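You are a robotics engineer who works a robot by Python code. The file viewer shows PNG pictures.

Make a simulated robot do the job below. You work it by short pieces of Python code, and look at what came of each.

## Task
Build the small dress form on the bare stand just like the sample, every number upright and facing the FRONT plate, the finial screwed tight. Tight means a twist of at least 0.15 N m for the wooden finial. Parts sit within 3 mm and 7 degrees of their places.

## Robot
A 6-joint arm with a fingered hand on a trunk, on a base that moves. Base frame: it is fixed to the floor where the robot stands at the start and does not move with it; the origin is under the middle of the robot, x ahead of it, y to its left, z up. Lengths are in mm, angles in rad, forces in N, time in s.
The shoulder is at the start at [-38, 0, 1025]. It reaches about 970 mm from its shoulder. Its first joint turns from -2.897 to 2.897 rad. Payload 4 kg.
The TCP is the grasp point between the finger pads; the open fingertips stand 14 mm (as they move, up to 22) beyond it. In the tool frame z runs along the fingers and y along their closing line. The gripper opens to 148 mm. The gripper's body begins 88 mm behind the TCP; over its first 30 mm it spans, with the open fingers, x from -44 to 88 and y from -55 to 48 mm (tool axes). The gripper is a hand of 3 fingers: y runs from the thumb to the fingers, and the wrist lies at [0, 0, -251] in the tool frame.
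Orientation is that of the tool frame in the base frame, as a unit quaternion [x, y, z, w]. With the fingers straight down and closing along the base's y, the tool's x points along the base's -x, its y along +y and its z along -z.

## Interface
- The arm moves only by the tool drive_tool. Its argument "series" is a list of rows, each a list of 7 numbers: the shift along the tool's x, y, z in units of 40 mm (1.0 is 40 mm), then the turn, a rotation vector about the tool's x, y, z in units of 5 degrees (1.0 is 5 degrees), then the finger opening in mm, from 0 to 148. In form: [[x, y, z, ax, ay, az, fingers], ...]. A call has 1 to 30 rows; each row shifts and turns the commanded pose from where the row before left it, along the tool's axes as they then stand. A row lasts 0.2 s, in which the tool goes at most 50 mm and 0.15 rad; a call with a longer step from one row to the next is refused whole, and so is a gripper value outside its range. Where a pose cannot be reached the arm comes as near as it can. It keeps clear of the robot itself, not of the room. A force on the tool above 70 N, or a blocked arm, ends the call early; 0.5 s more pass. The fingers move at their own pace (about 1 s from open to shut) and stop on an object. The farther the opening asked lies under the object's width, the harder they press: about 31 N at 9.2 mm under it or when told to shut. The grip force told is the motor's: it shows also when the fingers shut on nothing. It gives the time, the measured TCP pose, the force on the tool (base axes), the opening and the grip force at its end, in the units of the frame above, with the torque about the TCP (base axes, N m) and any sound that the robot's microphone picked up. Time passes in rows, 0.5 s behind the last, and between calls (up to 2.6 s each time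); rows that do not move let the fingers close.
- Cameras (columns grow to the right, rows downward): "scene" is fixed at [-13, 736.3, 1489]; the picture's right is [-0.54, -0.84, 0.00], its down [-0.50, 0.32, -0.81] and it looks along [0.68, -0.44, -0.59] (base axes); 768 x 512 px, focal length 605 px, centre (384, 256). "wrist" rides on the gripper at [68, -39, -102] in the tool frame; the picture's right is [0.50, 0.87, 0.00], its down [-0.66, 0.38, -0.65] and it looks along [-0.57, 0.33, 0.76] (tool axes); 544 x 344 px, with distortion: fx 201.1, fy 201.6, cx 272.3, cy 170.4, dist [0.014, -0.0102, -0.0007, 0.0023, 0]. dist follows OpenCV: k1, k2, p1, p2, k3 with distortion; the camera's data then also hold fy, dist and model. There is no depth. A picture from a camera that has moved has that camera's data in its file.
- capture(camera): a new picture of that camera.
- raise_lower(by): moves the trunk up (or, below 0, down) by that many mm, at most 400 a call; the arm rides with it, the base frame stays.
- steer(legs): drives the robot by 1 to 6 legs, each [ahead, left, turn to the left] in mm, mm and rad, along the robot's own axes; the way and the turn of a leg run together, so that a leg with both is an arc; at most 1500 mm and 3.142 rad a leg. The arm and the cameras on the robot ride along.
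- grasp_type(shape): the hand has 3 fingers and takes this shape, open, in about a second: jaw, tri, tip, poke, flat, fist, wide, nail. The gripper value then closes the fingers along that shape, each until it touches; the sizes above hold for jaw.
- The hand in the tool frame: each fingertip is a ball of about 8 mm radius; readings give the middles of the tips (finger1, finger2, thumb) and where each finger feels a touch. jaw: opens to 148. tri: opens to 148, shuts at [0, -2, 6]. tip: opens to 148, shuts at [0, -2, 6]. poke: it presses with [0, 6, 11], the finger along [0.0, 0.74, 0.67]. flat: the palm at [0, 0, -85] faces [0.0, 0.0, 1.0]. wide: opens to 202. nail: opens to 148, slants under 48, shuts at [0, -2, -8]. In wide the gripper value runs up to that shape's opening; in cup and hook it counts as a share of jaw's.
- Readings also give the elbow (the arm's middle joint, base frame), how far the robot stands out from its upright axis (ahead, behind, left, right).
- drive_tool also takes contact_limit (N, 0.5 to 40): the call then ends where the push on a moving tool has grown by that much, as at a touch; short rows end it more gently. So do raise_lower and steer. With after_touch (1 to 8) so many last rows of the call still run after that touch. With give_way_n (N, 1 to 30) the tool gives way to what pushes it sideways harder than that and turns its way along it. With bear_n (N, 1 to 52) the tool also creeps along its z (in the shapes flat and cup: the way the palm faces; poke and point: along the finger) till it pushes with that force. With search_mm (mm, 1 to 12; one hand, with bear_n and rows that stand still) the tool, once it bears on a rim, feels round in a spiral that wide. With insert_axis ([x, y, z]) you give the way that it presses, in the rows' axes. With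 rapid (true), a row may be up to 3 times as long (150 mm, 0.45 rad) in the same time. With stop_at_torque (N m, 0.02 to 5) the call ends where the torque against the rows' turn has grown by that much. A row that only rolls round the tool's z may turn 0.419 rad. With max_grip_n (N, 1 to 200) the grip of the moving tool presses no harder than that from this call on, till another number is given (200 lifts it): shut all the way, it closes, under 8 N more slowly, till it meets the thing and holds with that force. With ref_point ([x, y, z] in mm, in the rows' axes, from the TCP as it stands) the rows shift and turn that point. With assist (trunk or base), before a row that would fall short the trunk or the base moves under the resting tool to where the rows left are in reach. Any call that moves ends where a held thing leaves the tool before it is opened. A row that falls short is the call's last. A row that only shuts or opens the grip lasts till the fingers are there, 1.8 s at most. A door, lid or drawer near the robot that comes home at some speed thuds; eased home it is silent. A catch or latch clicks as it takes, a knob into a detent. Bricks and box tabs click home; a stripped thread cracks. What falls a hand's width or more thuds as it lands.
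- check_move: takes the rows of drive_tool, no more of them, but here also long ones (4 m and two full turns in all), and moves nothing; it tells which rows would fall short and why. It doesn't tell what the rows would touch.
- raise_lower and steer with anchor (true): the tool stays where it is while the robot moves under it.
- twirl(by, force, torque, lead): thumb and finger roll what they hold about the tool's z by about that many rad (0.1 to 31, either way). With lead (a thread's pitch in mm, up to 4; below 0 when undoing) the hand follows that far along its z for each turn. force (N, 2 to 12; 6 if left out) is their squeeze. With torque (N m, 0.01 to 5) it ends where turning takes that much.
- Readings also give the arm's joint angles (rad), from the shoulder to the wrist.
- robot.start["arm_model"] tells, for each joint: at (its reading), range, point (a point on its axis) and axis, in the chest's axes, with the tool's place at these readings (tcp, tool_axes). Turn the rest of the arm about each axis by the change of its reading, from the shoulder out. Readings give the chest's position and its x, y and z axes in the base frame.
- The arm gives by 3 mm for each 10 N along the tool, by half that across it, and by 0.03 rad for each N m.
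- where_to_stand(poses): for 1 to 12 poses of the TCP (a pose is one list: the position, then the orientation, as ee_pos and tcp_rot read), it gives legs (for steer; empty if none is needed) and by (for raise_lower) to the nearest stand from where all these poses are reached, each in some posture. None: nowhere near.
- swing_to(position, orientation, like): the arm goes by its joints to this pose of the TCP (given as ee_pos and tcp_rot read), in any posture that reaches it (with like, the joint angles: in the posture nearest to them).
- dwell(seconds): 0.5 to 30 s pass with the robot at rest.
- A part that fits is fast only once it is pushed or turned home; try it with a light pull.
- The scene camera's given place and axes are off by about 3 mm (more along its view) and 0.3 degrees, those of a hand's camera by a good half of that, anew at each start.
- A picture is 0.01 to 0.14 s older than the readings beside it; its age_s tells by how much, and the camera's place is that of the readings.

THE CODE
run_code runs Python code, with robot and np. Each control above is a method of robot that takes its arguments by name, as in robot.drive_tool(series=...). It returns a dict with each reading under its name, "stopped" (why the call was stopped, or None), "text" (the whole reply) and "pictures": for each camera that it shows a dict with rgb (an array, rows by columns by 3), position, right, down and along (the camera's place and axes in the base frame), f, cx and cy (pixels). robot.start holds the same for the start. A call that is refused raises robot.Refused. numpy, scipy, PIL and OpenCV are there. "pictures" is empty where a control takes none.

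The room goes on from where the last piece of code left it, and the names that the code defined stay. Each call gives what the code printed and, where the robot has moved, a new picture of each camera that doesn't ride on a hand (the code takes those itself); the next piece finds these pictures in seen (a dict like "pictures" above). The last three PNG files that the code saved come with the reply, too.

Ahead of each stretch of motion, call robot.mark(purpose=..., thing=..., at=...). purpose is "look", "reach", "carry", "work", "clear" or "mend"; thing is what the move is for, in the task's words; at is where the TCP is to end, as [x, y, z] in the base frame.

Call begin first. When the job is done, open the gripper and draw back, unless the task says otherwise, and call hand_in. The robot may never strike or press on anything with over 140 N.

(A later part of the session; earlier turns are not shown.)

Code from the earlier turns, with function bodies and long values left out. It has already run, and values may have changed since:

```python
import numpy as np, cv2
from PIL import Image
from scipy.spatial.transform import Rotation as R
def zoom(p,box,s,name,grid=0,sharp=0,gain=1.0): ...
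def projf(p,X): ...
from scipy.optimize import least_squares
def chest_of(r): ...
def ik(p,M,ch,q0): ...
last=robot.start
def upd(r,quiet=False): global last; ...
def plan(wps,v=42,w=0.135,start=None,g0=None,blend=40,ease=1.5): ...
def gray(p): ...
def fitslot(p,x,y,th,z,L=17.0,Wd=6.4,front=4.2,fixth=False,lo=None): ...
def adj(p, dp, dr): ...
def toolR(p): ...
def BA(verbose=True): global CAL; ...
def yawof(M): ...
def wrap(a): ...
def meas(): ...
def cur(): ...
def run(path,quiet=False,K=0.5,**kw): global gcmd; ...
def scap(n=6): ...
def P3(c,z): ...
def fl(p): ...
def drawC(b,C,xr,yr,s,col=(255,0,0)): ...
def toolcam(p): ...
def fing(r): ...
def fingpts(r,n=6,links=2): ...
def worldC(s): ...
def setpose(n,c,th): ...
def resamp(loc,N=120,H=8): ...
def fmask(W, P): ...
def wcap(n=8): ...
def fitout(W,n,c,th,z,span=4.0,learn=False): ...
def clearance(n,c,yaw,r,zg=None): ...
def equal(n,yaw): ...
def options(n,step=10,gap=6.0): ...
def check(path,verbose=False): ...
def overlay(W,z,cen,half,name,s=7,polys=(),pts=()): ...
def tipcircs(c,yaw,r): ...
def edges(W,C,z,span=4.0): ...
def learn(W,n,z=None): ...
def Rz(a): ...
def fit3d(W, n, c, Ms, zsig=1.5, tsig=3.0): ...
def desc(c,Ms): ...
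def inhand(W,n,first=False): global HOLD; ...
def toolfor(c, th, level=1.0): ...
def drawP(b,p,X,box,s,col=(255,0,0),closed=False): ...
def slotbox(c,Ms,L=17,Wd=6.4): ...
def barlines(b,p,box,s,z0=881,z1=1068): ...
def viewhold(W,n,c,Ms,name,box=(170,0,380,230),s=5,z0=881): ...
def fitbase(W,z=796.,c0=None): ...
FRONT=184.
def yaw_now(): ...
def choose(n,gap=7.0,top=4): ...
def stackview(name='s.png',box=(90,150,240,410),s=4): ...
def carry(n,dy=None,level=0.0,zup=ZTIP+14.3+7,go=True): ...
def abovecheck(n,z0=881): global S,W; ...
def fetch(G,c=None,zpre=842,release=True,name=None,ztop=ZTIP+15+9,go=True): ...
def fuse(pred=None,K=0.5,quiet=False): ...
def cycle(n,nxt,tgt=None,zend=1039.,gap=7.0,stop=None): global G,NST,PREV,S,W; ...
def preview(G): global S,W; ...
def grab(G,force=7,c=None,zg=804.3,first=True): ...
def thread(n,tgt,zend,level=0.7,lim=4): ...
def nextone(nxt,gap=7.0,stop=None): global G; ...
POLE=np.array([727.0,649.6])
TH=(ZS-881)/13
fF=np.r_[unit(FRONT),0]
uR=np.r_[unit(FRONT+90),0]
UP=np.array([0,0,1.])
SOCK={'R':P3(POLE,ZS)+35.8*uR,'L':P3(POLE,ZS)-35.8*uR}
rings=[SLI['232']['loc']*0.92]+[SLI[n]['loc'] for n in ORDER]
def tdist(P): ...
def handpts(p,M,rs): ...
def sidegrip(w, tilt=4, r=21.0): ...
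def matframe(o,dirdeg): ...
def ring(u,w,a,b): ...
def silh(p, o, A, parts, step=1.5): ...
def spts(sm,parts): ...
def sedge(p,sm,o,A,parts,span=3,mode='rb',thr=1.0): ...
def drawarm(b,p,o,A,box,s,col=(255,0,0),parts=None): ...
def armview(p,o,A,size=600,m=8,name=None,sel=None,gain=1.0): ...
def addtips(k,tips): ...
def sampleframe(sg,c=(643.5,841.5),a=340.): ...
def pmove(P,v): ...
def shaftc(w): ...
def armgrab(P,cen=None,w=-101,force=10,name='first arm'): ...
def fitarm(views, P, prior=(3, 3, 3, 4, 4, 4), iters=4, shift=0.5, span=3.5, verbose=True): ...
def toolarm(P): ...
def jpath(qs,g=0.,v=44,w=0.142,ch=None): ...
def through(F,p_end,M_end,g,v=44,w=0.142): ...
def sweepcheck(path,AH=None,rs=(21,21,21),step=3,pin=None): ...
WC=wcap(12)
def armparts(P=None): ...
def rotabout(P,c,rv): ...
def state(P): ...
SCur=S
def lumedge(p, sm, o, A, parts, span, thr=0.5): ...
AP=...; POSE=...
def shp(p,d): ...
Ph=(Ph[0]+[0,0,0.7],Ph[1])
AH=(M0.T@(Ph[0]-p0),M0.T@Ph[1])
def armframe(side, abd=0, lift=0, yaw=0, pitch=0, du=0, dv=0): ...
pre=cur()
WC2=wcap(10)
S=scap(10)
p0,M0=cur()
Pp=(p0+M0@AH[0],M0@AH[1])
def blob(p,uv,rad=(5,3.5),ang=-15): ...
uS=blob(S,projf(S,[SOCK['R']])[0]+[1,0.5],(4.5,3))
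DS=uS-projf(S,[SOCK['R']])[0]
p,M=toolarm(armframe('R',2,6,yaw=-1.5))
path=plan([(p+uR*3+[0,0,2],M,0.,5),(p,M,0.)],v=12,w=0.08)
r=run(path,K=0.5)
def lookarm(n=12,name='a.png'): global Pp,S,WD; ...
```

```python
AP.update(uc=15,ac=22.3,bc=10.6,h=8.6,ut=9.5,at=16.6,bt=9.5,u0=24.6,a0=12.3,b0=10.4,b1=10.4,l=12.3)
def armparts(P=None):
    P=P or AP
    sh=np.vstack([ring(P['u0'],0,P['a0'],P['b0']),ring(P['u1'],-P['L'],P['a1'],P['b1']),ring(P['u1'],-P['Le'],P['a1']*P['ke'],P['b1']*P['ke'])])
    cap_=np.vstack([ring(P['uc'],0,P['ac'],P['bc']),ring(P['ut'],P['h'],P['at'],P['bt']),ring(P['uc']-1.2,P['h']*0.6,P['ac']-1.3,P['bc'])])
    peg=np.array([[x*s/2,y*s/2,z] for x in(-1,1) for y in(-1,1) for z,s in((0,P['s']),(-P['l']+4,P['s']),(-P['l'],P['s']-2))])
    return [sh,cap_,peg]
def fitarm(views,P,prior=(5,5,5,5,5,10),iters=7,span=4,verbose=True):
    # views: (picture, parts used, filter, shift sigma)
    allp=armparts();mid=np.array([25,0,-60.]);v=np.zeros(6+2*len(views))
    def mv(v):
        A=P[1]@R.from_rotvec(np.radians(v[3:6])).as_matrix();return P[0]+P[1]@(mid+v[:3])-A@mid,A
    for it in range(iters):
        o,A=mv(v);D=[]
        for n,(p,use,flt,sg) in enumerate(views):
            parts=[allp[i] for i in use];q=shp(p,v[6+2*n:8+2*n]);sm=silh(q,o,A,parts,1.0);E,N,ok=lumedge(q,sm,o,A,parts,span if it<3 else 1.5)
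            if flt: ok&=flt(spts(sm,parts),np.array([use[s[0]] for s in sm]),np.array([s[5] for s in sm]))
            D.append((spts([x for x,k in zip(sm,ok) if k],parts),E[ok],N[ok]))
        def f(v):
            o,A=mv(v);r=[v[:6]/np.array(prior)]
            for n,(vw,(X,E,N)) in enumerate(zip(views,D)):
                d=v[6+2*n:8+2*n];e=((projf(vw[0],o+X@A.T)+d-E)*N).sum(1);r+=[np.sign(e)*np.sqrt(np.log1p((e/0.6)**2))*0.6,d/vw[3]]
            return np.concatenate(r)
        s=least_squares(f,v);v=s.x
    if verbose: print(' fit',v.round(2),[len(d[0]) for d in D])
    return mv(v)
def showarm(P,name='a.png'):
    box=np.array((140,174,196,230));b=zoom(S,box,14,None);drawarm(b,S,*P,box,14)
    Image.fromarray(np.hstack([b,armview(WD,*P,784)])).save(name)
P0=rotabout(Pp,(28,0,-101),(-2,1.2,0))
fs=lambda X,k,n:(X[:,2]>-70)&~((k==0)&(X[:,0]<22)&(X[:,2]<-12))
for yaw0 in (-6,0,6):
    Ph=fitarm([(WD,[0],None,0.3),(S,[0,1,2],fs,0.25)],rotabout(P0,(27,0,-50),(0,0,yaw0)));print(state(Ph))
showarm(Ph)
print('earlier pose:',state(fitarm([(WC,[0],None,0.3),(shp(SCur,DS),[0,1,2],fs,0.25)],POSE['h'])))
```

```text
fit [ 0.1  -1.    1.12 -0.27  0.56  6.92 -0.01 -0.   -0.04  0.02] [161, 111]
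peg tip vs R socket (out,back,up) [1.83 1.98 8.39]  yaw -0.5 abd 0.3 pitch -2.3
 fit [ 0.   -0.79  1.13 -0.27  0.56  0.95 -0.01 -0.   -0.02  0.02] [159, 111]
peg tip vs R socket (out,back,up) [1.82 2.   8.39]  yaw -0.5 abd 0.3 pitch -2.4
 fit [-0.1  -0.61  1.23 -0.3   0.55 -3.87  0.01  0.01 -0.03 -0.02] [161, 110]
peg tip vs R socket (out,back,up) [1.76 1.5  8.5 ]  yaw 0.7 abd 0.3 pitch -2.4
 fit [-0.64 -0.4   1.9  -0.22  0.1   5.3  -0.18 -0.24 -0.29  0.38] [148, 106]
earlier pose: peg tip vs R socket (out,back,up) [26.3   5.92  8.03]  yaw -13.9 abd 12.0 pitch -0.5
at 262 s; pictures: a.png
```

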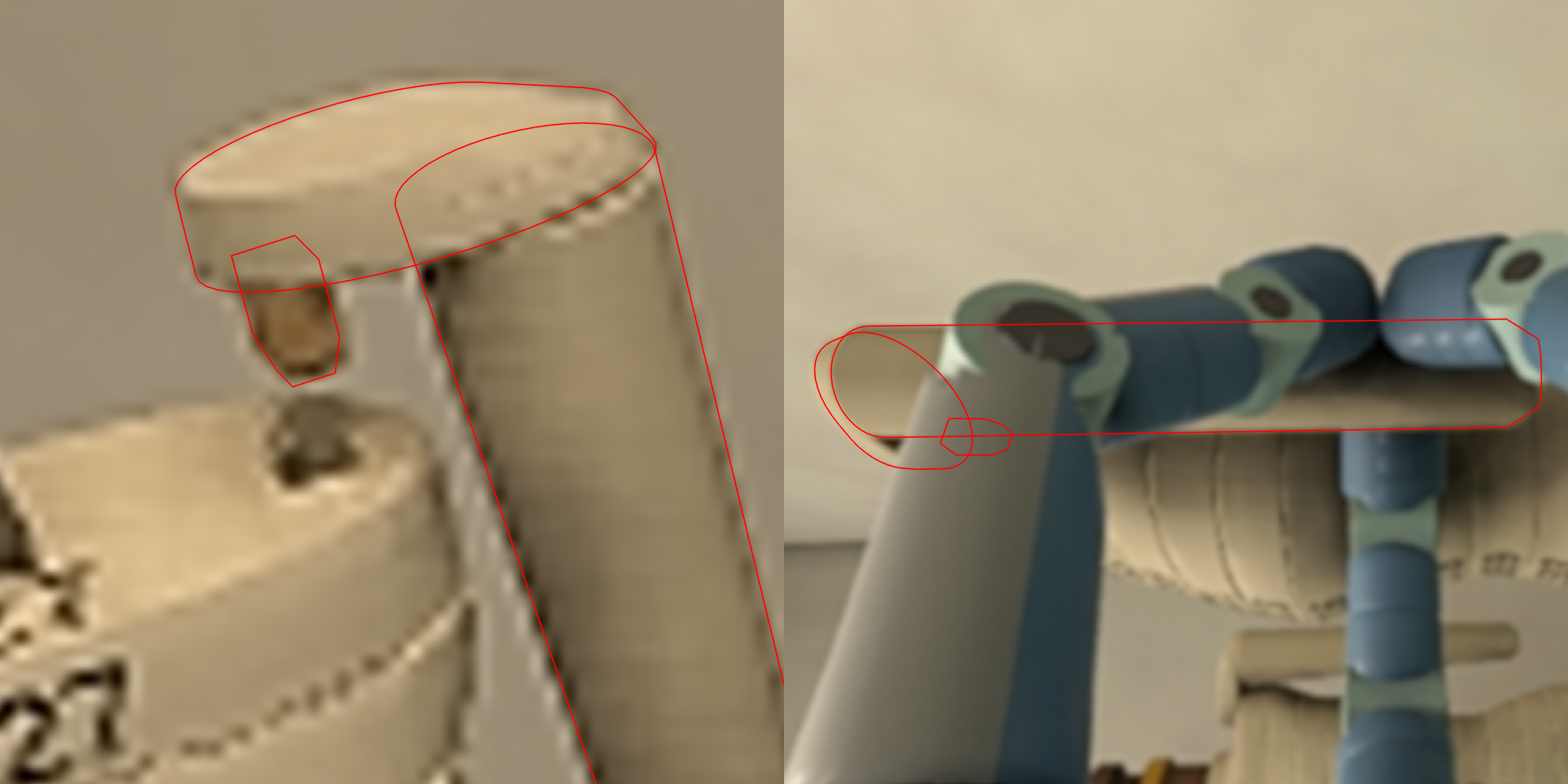

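```python
def ringsW(): return [np.c_[worldC(dict(c=POLE,th=FRONT,loc=rings[k])),np.full(120,881+TH*k)] for k in range(1,14)]
def drawtorso(b,p,box,s):
    for Rg in ringsW():
        n=Rg[:,:2]-POLE;vis=((p['position'][:2]-Rg[:,:2])*n).sum(1)>-0.25*np.linalg.norm(n,axis=1)*150
        for u in projf(p,Rg[vis][::3]): cv2.circle(b,tuple(np.round(((u-box[:2]+0.5)*s-0.5)*8).astype(int)),8,(255,0,0),-1,cv2.LINE_AA,3)
box=np.array((170,150,380,260));b=zoom(WD,box,7,None,sharp=1);drawtorso(b,WD,box,7)
box2=np.array((150,215,255,325));b2=zoom(S,box2,7,None)
Image.fromarray(b).save('a.png');Image.fromarray(b2).save('b.png')
p0,M0=cur();print(tdist(handpts(p0,M0,(9,21.5,12))).reshape(3,-1).round(1)[1]-9.3)
```

```text
[ 7.5  6.3  5.5  4.9  4.7  4.8  5.3  5.3  9.1 13.1 17.5 22.  26.6 31.5 31.5 39.4 47.4 55.4 63.4 71.4 79.4]
at 262 s; pictures: a.png, b.png
```

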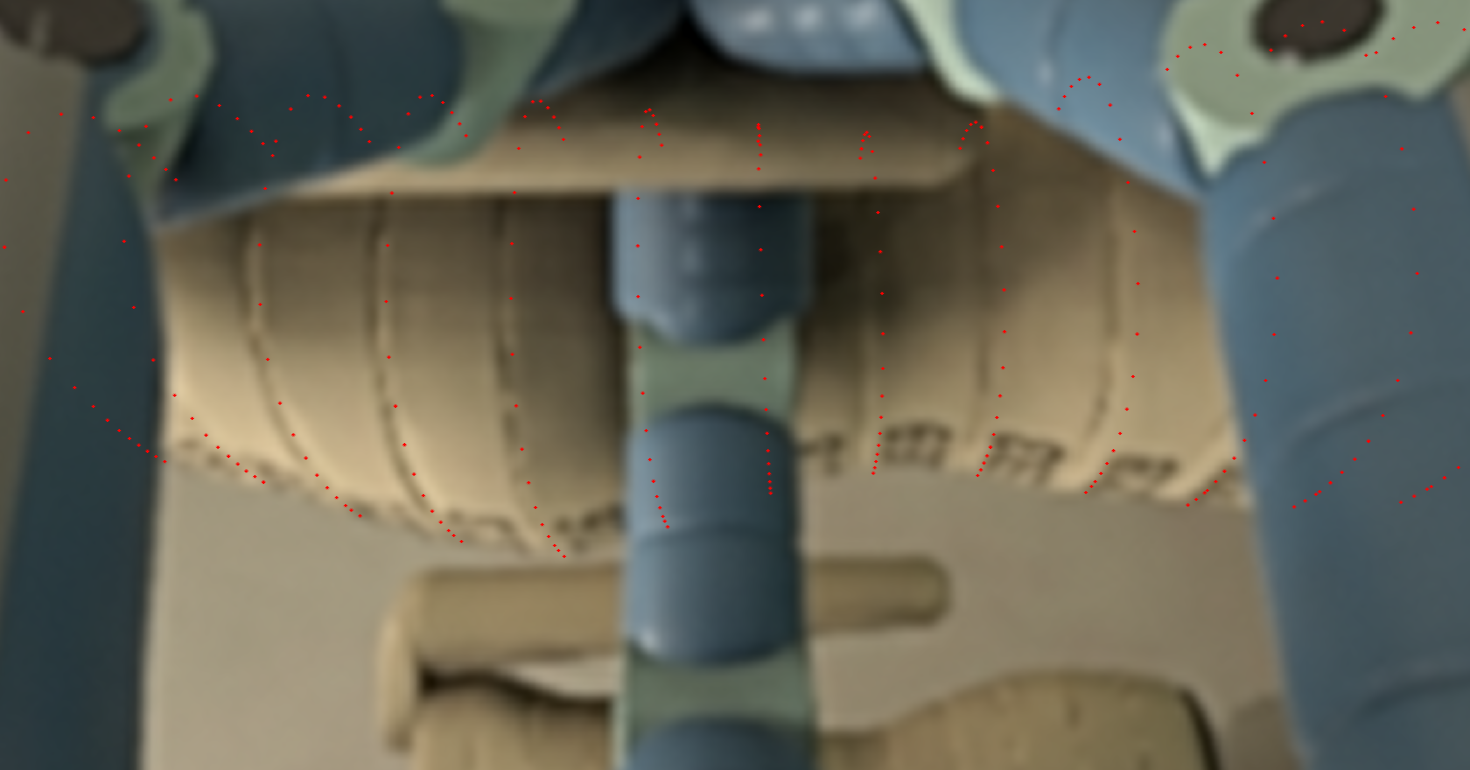

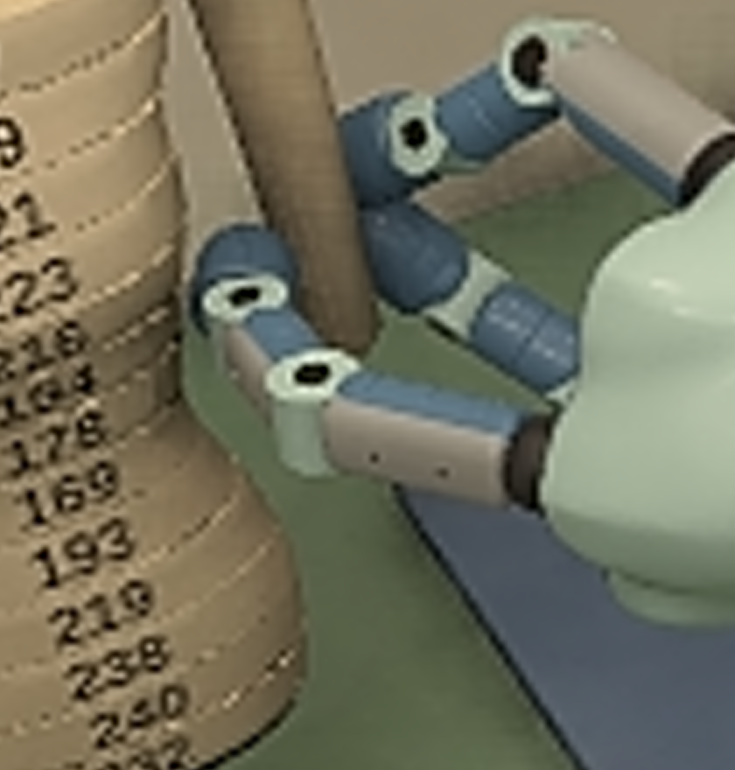

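```python
p0,M0=cur();AH=(M0.T@(Ph[0]-p0),M0.T@Ph[1])
BK=-fF
r=run(plan([(p0-1.8*uR-2.5*BK+[0,0,-5.5],M0,0.)],v=2.5,ease=0),contact_limit=2,K=0.2)
lookarm();Ph=fitarm([(WD,[0],None,0.3),(S,[0,1,2],lambda X,k,n:fs(X,k,n)&~((k==2)&(X[:,2]<-7)),0.25)],Pp,span=2.5);print(state(Ph));showarm(Ph,'b.png')
```

```text
time_s=263.4; stopped=None; ee_pos=[725.9, 577.0, 975.3]; ft_force=[-0.2, -0.2, -0.5]; wrist_torque=[-0.01, 0.03, 0.01]; gripper_width=21.4; grasp_force=10.2; fingertips=[[9.1, 0.8, 1.0], [-19.2, 9.8, 6.1], [0.3, -12.3, 3.1]]; joint angles=[-0.787, 0.513, 0.0, 2.248, -2.817, 1.384, 0.368]
    {'touch': [[3.5, 2.7, 7.0], [-15.3, 6.7, 6.0], [-5.3, -10.2, 4.4]], "joints allow a turn about the tool's z of": [2.618, -3.316]}
   off plan [-0.03  0.02 -1.18] [-0.12  0.11  0.17]
by the hand: peg tip vs R socket (out,back,up) [-0.08 -0.99  2.74]  yaw 0.7 abd 0.3 pitch -2.4
 fit [ 0.15  0.08 -0.07  0.08 -0.04 -2.92  0.03  0.03  0.02 -0.06] [162, 96]
peg tip vs R socket (out,back,up) [0.06 0.29 2.6 ]  yaw -2.2 abd 0.3 pitch -2.4
at 263 s; pictures: scene, a.png, b.png
```

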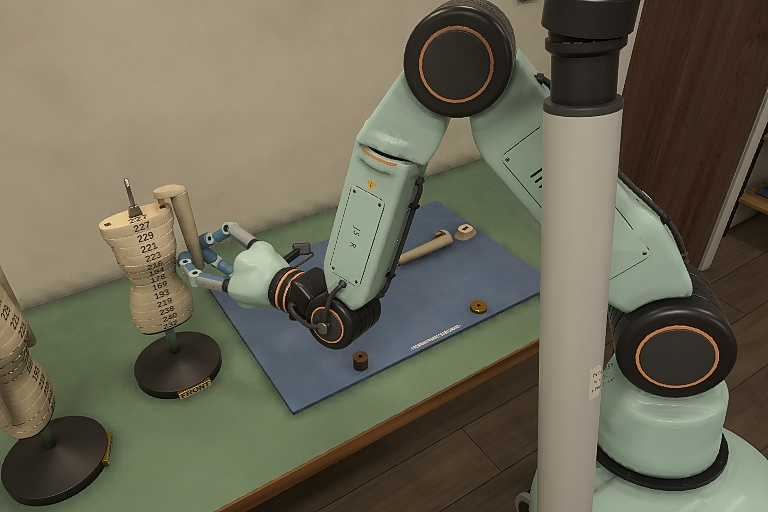

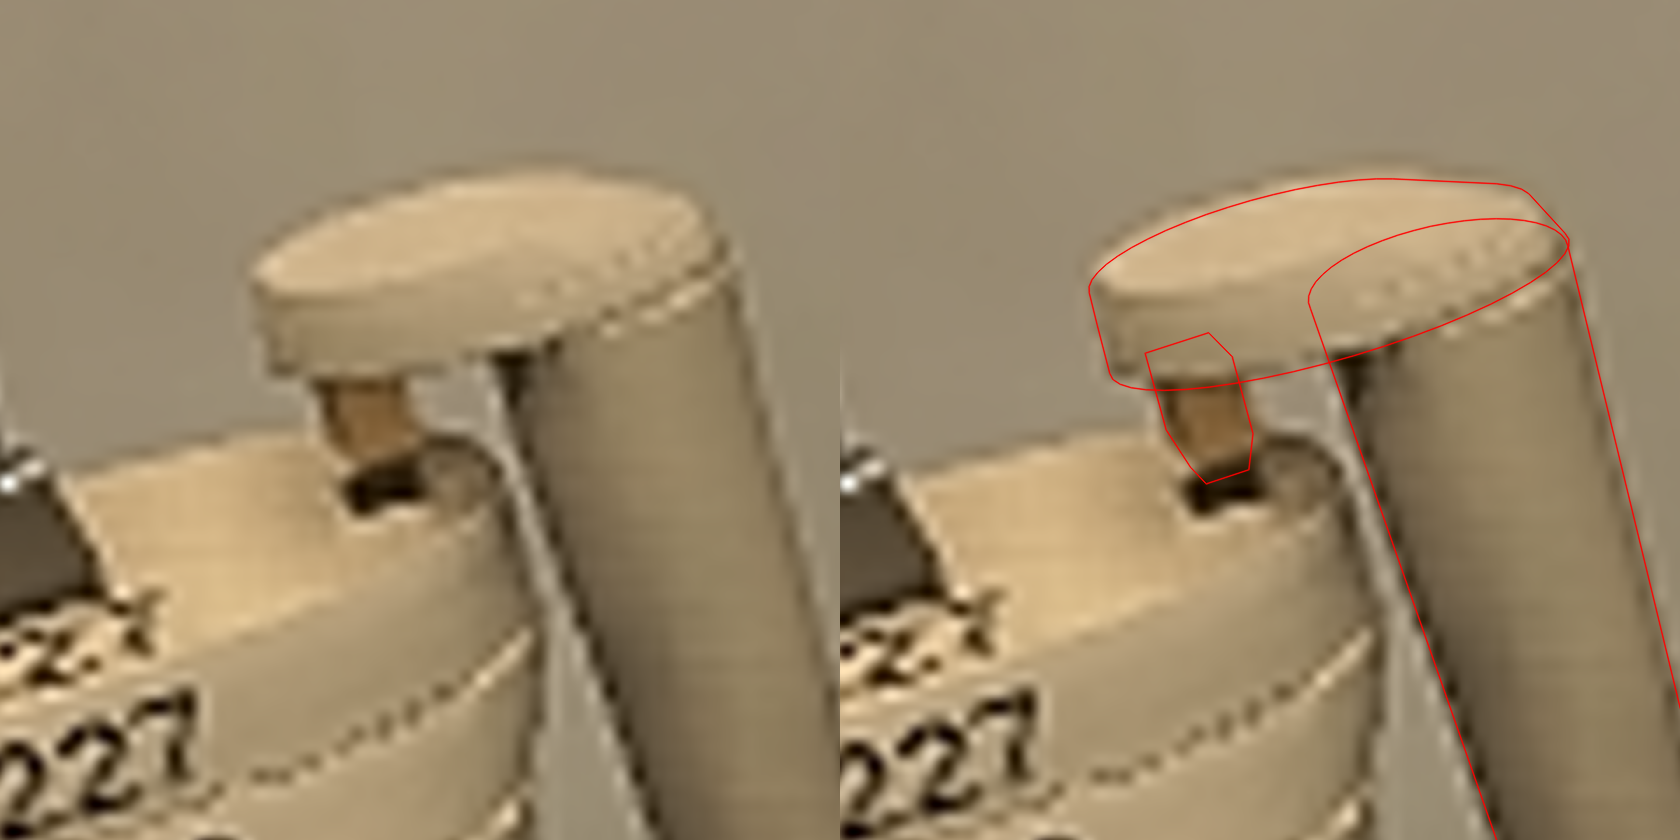

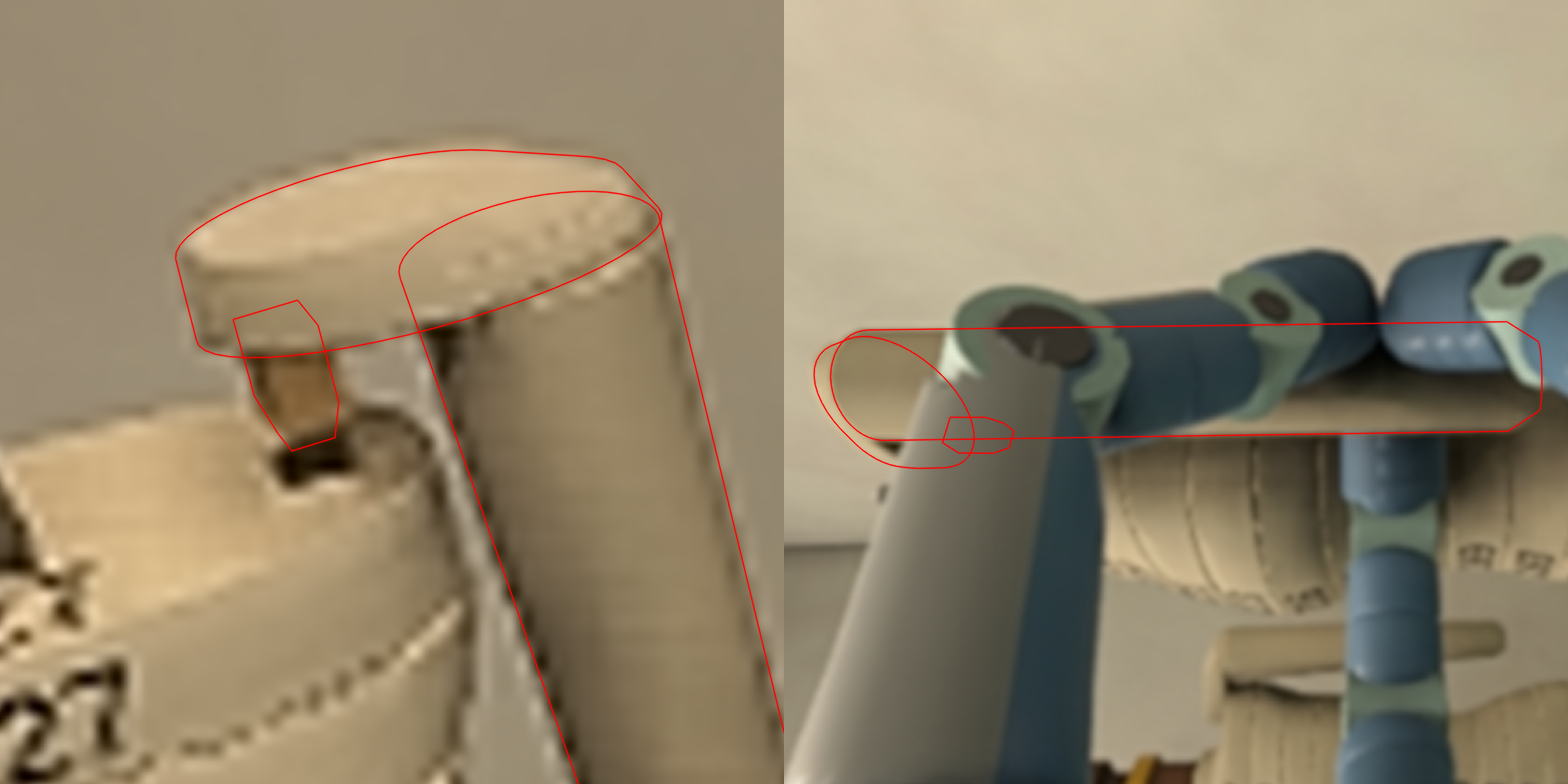

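```python
p0,M0=cur();AH=(M0.T@(Ph[0]-p0),M0.T@Ph[1])
r=run(plan([(p0-0.6*BK+[0,0,-1.5],M0,0.,0),(p0-0.6*BK+[0,0,-7],M0,0.)],v=1.8,ease=0),contact_limit=2,K=0.2)
lookarm();Ph=fitarm([(WD,[0],None,0.3),(S,[0,1],lambda X,k,n:fs(X,k,n)&~((k==1)&(X[:,2]<1)),0.25)],Pp,span=2.5);print(state(Ph));showarm(Ph,'b.png')
```

```text
time_s=264.8; stopped=stopped in row 4: the force on the tool changed by as much as was asked; the commanded pose now lies on the row's line, as far along as the tool got; ee_pos=[727.1, 576.5, 971.9]; ft_force=[1.0, -0.1, 1.5]; wrist_torque=[0.05, 0.01, 0.02]; gripper_width=20.8; grasp_force=10.0; fingertips=[[8.1, -0.2, 1.0], [-19.6, 9.5, 6.3], [0.3, -12.3, 3.1]]; joint angles=[-0.785, 0.527, 0.0, 2.246, -2.819, 1.396, 0.375]
    {'touch': [[3.0, 3.2, 4.7], [-15.4, 5.7, 6.4], [-3.8, -9.7, 4.2]], "joints allow a turn about the tool's z of": [2.618, -3.316], 'stopped in row 4': "the force on the tool changed by as much as was asked; the commanded pose now lies on the row's line, as far along as the tool got"}
by the hand: peg tip vs R socket (out,back,up) [ 0.49  1.37 -2.29]  yaw -2.1 abd 0.3 pitch -2.5
 fit [ 1.64 -0.37  0.3   0.21  1.68  1.11 -0.08 -0.05 -0.08  0.14] [166, 85]
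peg tip vs R socket (out,back,up) [ 3.49  0.29 -1.22]  yaw -1.0 abd -1.3 pitch -2.3
at 265 s; pictures: scene, a.png, b.png
```

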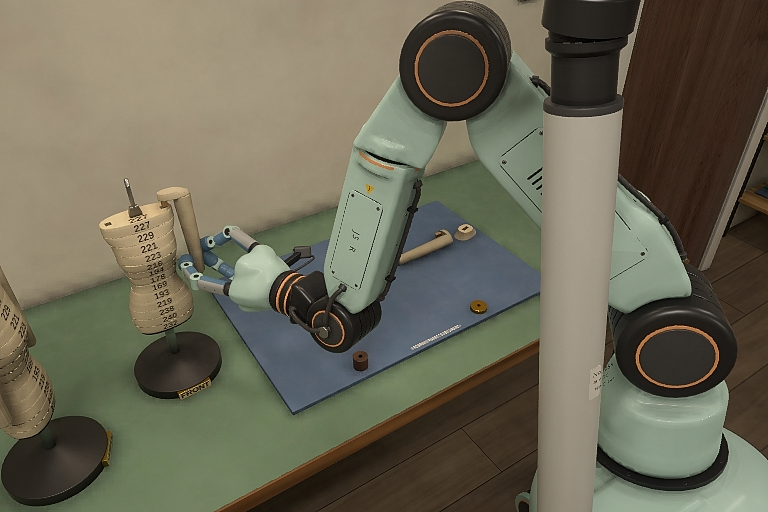

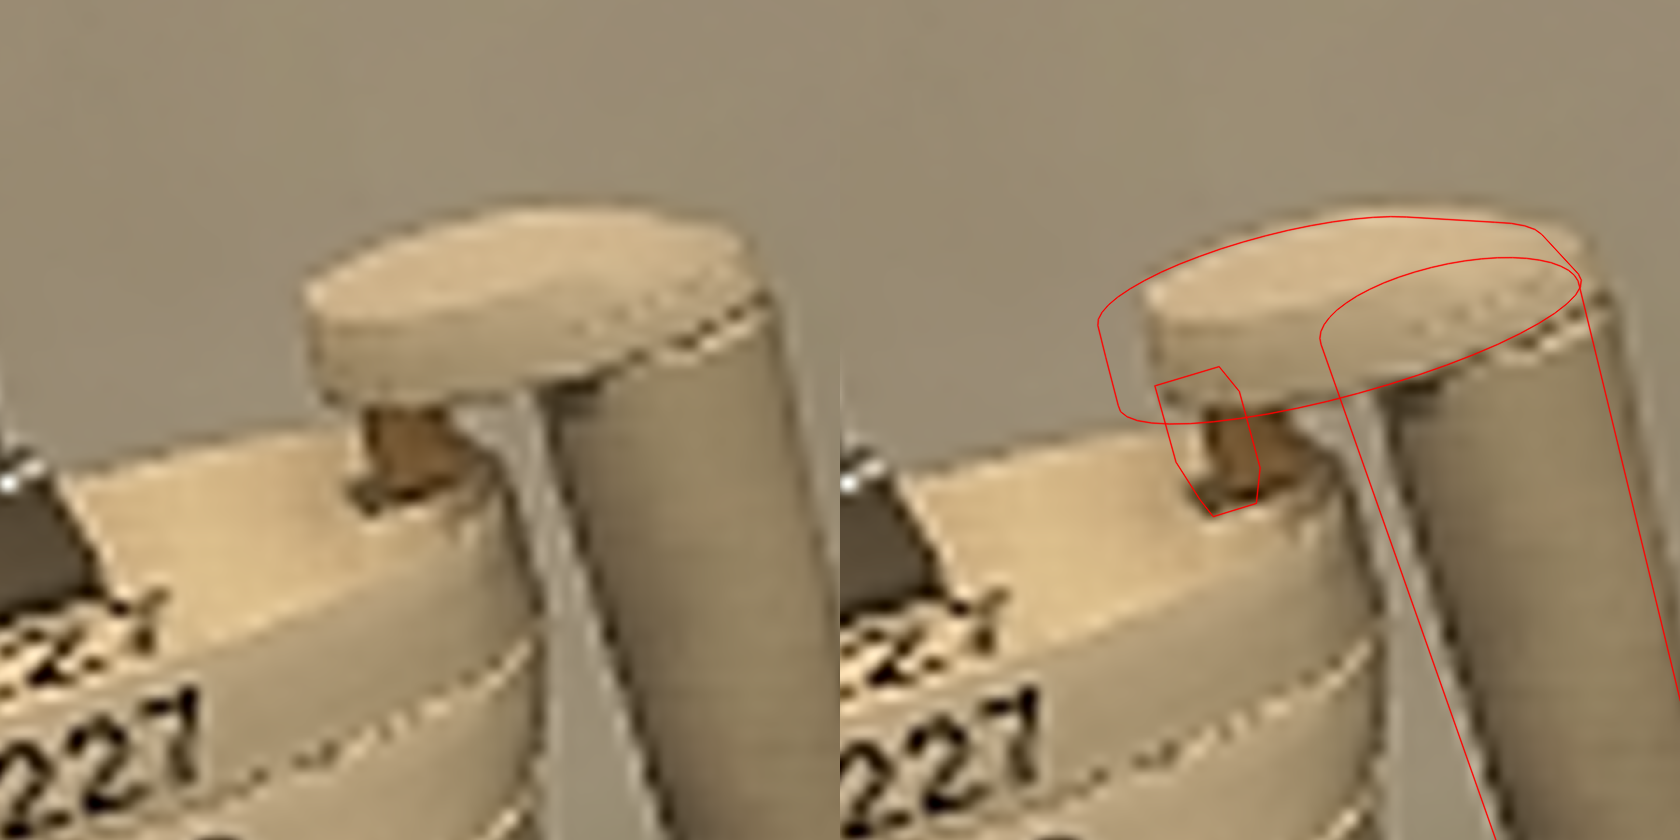

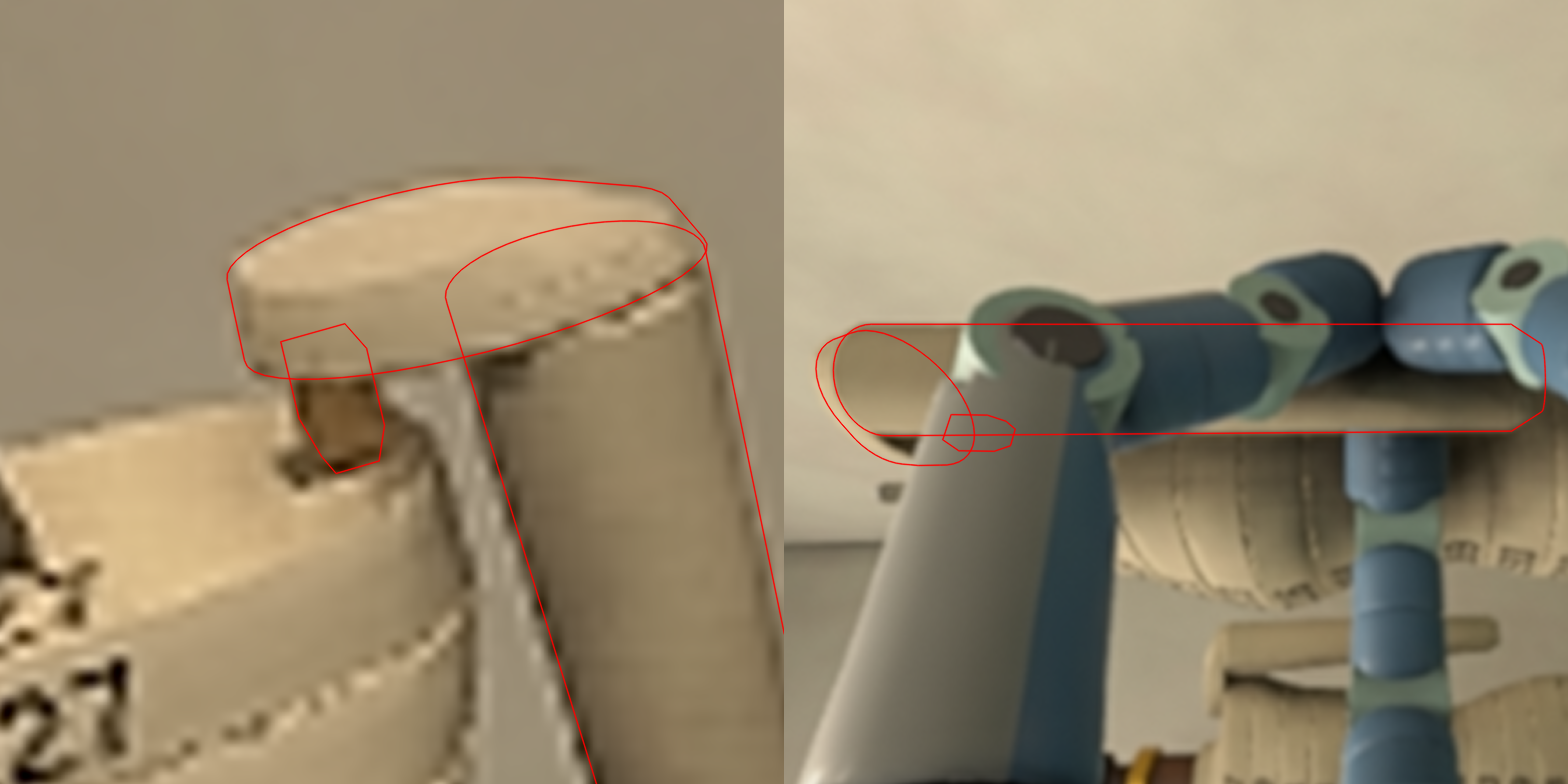

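```python
import inspect
print(AP,SOCK,uR,fF,BK,UP)
print(cur())
```

```text
{'u0': 24.6, 'a0': 12.3, 'b0': 10.4, 'u1': np.float64(28.9733177239732), 'a1': np.float64(7.793497201507057), 'b1': 10.4, 'L': np.float64(122.38367646759349), 'Le': np.float64(127.93596445261939), 'ke': np.float64(0.6365474576120506), 'uc': 15, 'ac': 22.3, 'bc': 10.6, 'h': 8.6, 'ut': 9.5, 'at': 16.6, 'bt': 9.5, 's': np.float64(6.165165343465961), 'l': 12.3} {'R': array([ 729.5 ,  613.89, 1064.3 ]), 'L': array([ 724.5 ,  685.31, 1064.3 ])} [ 0.07 -1.    0.  ] [-1.   -0.07  0.  ] [ 1.    0.07 -0.  ] [0. 0. 1.]
(array([726.81, 576.99, 971.87]), array([[ 0.37, -0.24,  0.9 ],
       [-0.75,  0.49,  0.44],
       [-0.54, -0.84,  0.  ]]))
at 265 s; pictures: none, as the robot has not moved
```

```python
lookarm()
for k in ['ee_pos','force','torque','opening','touch','tips','grip_force']:
    print(k,last.get(k))
print(last['text'])
print(state(Ph))
Image.fromarray(scap(4)['rgb'].astype(np.uint8)).save('c.png')
```

```text
by the hand: peg tip vs R socket (out,back,up) [ 0.49  1.37 -2.29]  yaw -2.1 abd 0.3 pitch -2.5
ee_pos [727.1, 576.5, 971.9]
force None
torque None
opening None
touch [[3.0, 3.2, 4.7], [-15.4, 5.7, 6.4], [-3.8, -9.7, 4.2]]
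tips None
grip_force None
time_s: 264.8
ee_pos: [727.1, 576.5, 971.9]
tcp_rot: [-0.467, 0.529, -0.19, 0.683]
ft_force: [1.0, -0.1, 1.5]
wrist_torque: [0.05, 0.01, 0.02]
gripper_width: 20.8
grasp_force: 10.0
shape: jaw
fingertips: [[8.1, -0.2, 1.0], [-19.6, 9.5, 6.3], [0.3, -12.3, 3.1]]
touch: [[3.0, 3.2, 4.7], [-15.4, 5.7, 6.4], [-3.8, -9.7, 4.2]]
joint angles: [-0.785, 0.527, 0.0, 2.246, -2.819, 1.396, 0.375]
elbow: [447.9, 356.8, 1296.7]
joints allow a turn about the tool's z of: [2.618, -3.316]
trunk travel left (down, up): [-175.0, 142.0]
robot x, y, heading: [274.9, 199.9, -0.006]
stands out: [469.0, 313.0, 421.0, 260.0]
chest position: [206.4, 199.1, 1030.8]
chest axes: [[0.9823, -0.0046, -0.1874], [0.0047, 1.0, 0.0], [0.1874, -0.0009, 0.9823]]
stopped in row 4: the force on the tool changed by as much as was asked; the commanded pose now lies on the row's line, as far along as the tool got
peg tip vs R socket (out,back,up) [ 3.49  0.29 -1.22]  yaw -1.0 abd -1.3 pitch -2.3
at 265 s; pictures: a.png, b.png, c.png
```

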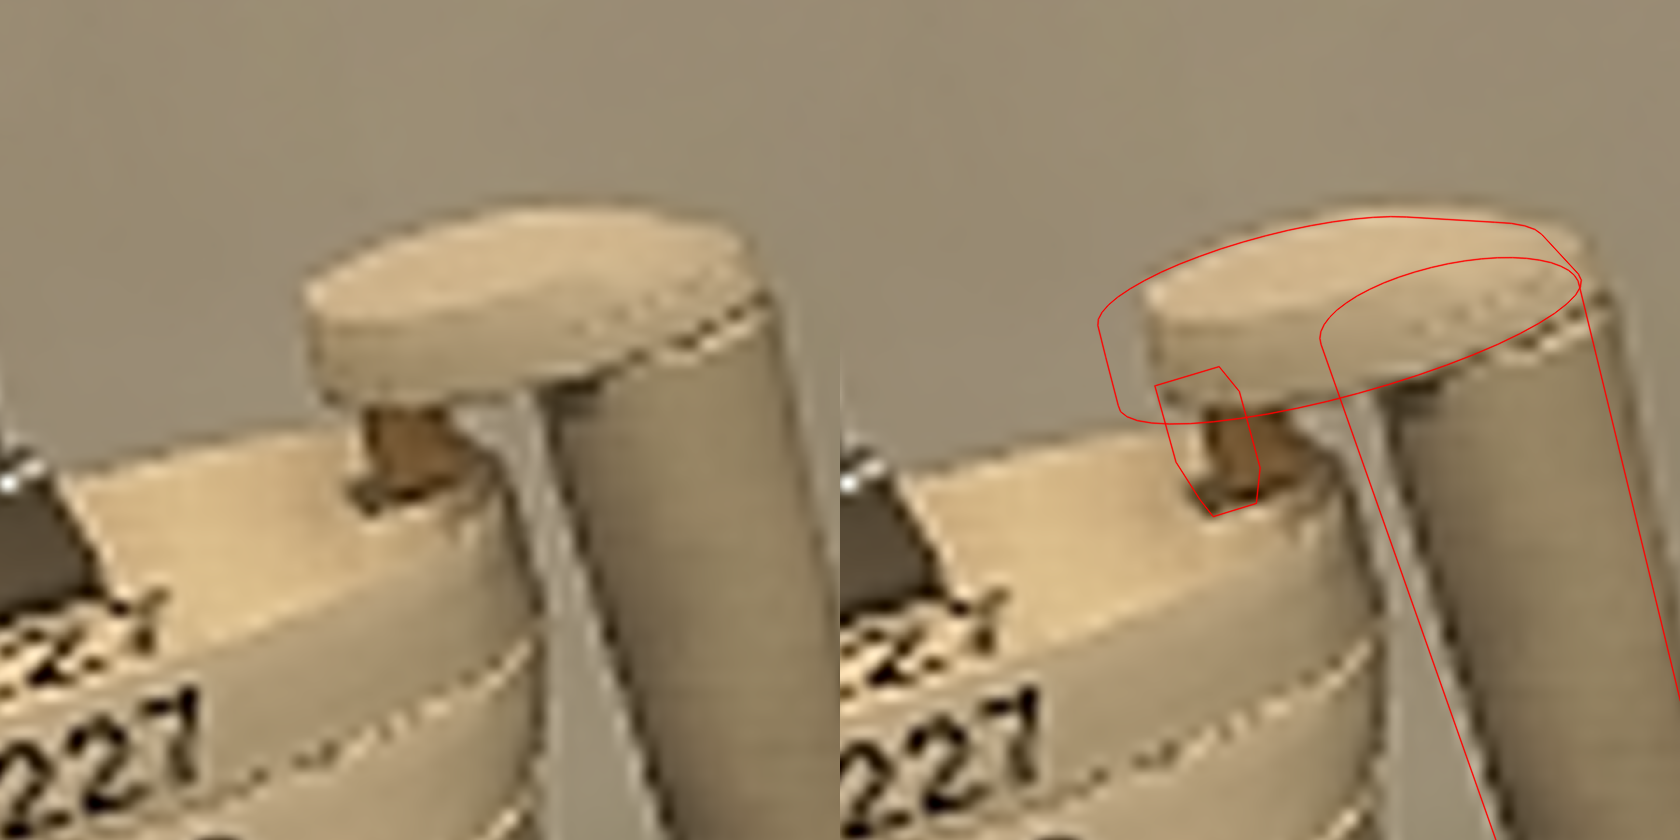

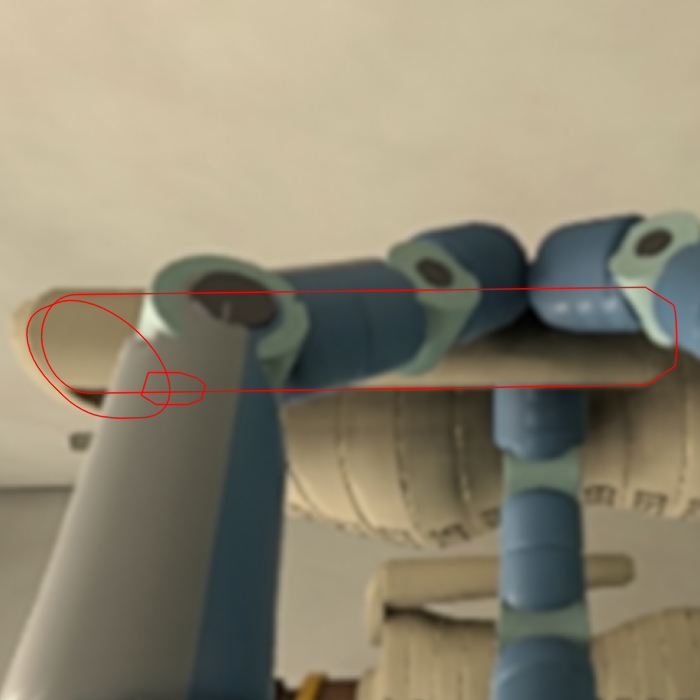

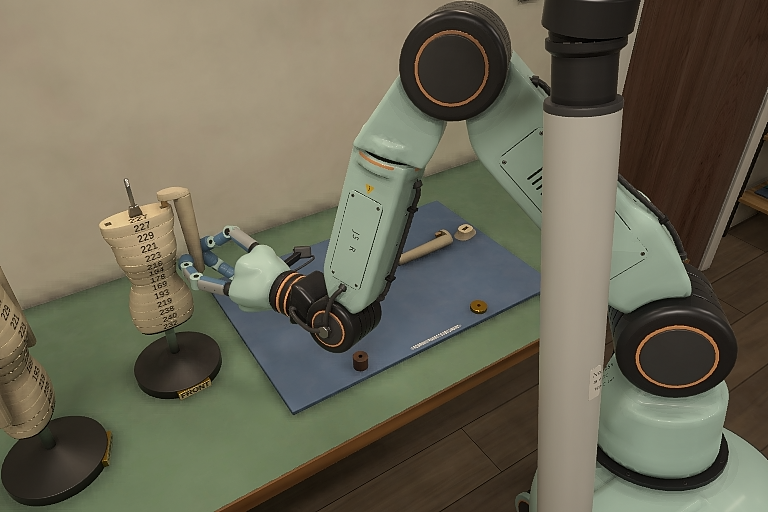

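```python
S=shp(scap(24),DS)
box=np.array((152,190,182,220));s=28
b=zoom(S,box,s,None,sharp=0.5)
b2=b.copy();drawarm(b2,S,*Ph,box,s)
sq=np.array([SOCK['R']+uR*a*3.5+BK*c*3.5 for a,c in((-1,-1),(1,-1),(1,1),(-1,1))])
u=(projf(S,sq)-box[:2]+0.5)*s-0.5
cv2.polylines(b2,[u.astype(np.int32)],True,(0,255,255),1)
Image.fromarray(np.hstack([b,b2])).save('a.png')
c=SOCK['R']
print('px per mm: out',projf(S,np.array([c+uR]))-projf(S,np.array([c])),'back',projf(S,np.array([c+BK]))-projf(S,np.array([c])),'up',projf(S,np.array([c+UP]))-projf(S,np.array([c])))
```

```text
px per mm: out [[ 0.73 -0.23]] back [[-0.27 -0.31]] up [[-0.16 -0.64]]
at 265 s; pictures: a.png
```

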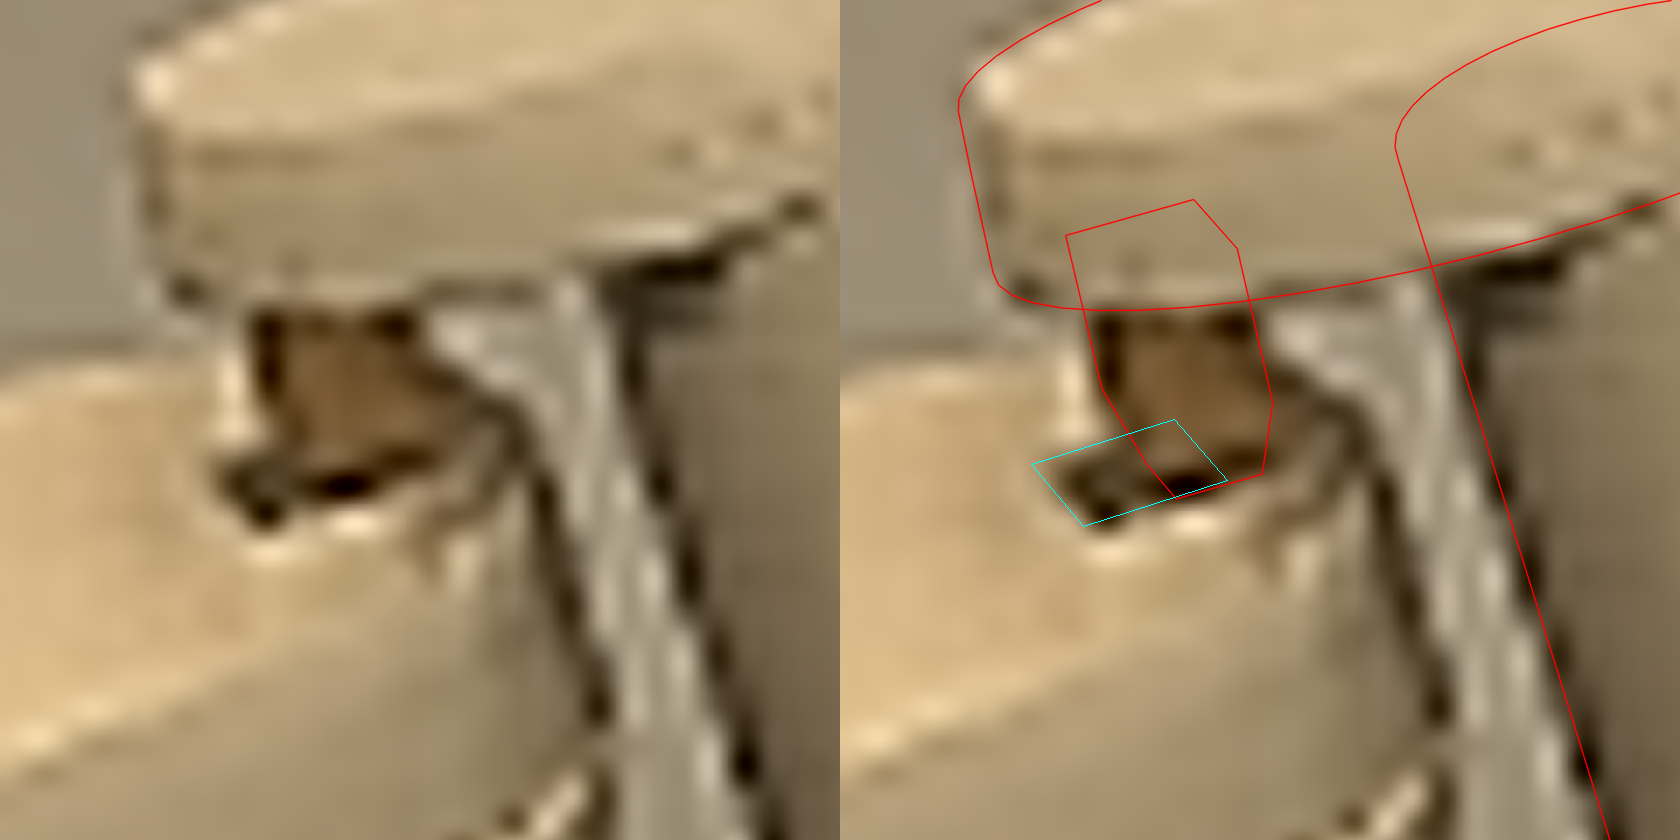

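```python
p0,M0=cur();AH=(M0.T@(Ph[0]-p0),M0.T@Ph[1])
Pt=armframe('R',abd=-0.5,lift=0.8,yaw=-1,pitch=-2.0,du=2.0,dv=-1.4)
pt,Mt=toolarm(Pt);print(pt-p0,np.degrees(R.from_matrix(M0.T@Mt).as_rotvec()))
robot.mark(purpose='carry',thing='first arm',at=fl(pt))
r=run([(p0+[0,0,1.6],M0,0.),(pt,Mt,0.)],K=0.0)
lookarm(24)
def sockview(P,name='a.png'):
    box=np.array((152,186,184,218));s=26
    b=zoom(S,box,s,None,sharp=0.5);b2=b.copy();drawarm(b2,S,*P,box,s)
    sq=np.array([SOCK['R']+uR*a*3.5+BK*c*3.5 for a,c in((-1,-1),(1,-1),(1,1),(-1,1))])
    u=(projf(S,sq)-box[:2]+0.5)*s-0.5
    cv2.polylines(b2,[u.astype(np.int32)],True,(0,255,255),1)
    Image.fromarray(np.hstack([b,b2])).save(name)
sockview(Pp)
```

```text
[-1.2   0.06  2.49] [-0.08 -0.03 -0.89]
time_s=265.6; stopped=None; ee_pos=[723.9, 575.9, 973.3]; ft_force=[-0.7, -0.7, -0.4]; wrist_torque=[0.01, 0.0, 0.01]; gripper_width=21.0; grasp_force=10.2; fingertips=[[8.1, -0.2, 1.0], [-18.6, 9.9, 5.7], [0.3, -12.3, 3.1]]; joint angles=[-0.791, 0.52, 0.0, 2.251, -2.815, 1.395, 0.356]
    {'touch': [[4.6, 2.0, 3.7], [-14.1, 6.9, 5.5], [-5.0, -8.7, 3.5]], "joints allow a turn about the tool's z of": [2.618, -3.316]}
   off plan [-2.44 -0.82 -0.46] [-0.02 -0.11 -0.15]
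by the hand: peg tip vs R socket (out,back,up) [ 2.  -1.4  0.8]  yaw -1.0 abd -0.5 pitch -2.0
at 266 s; pictures: scene, b.png, a.png
```

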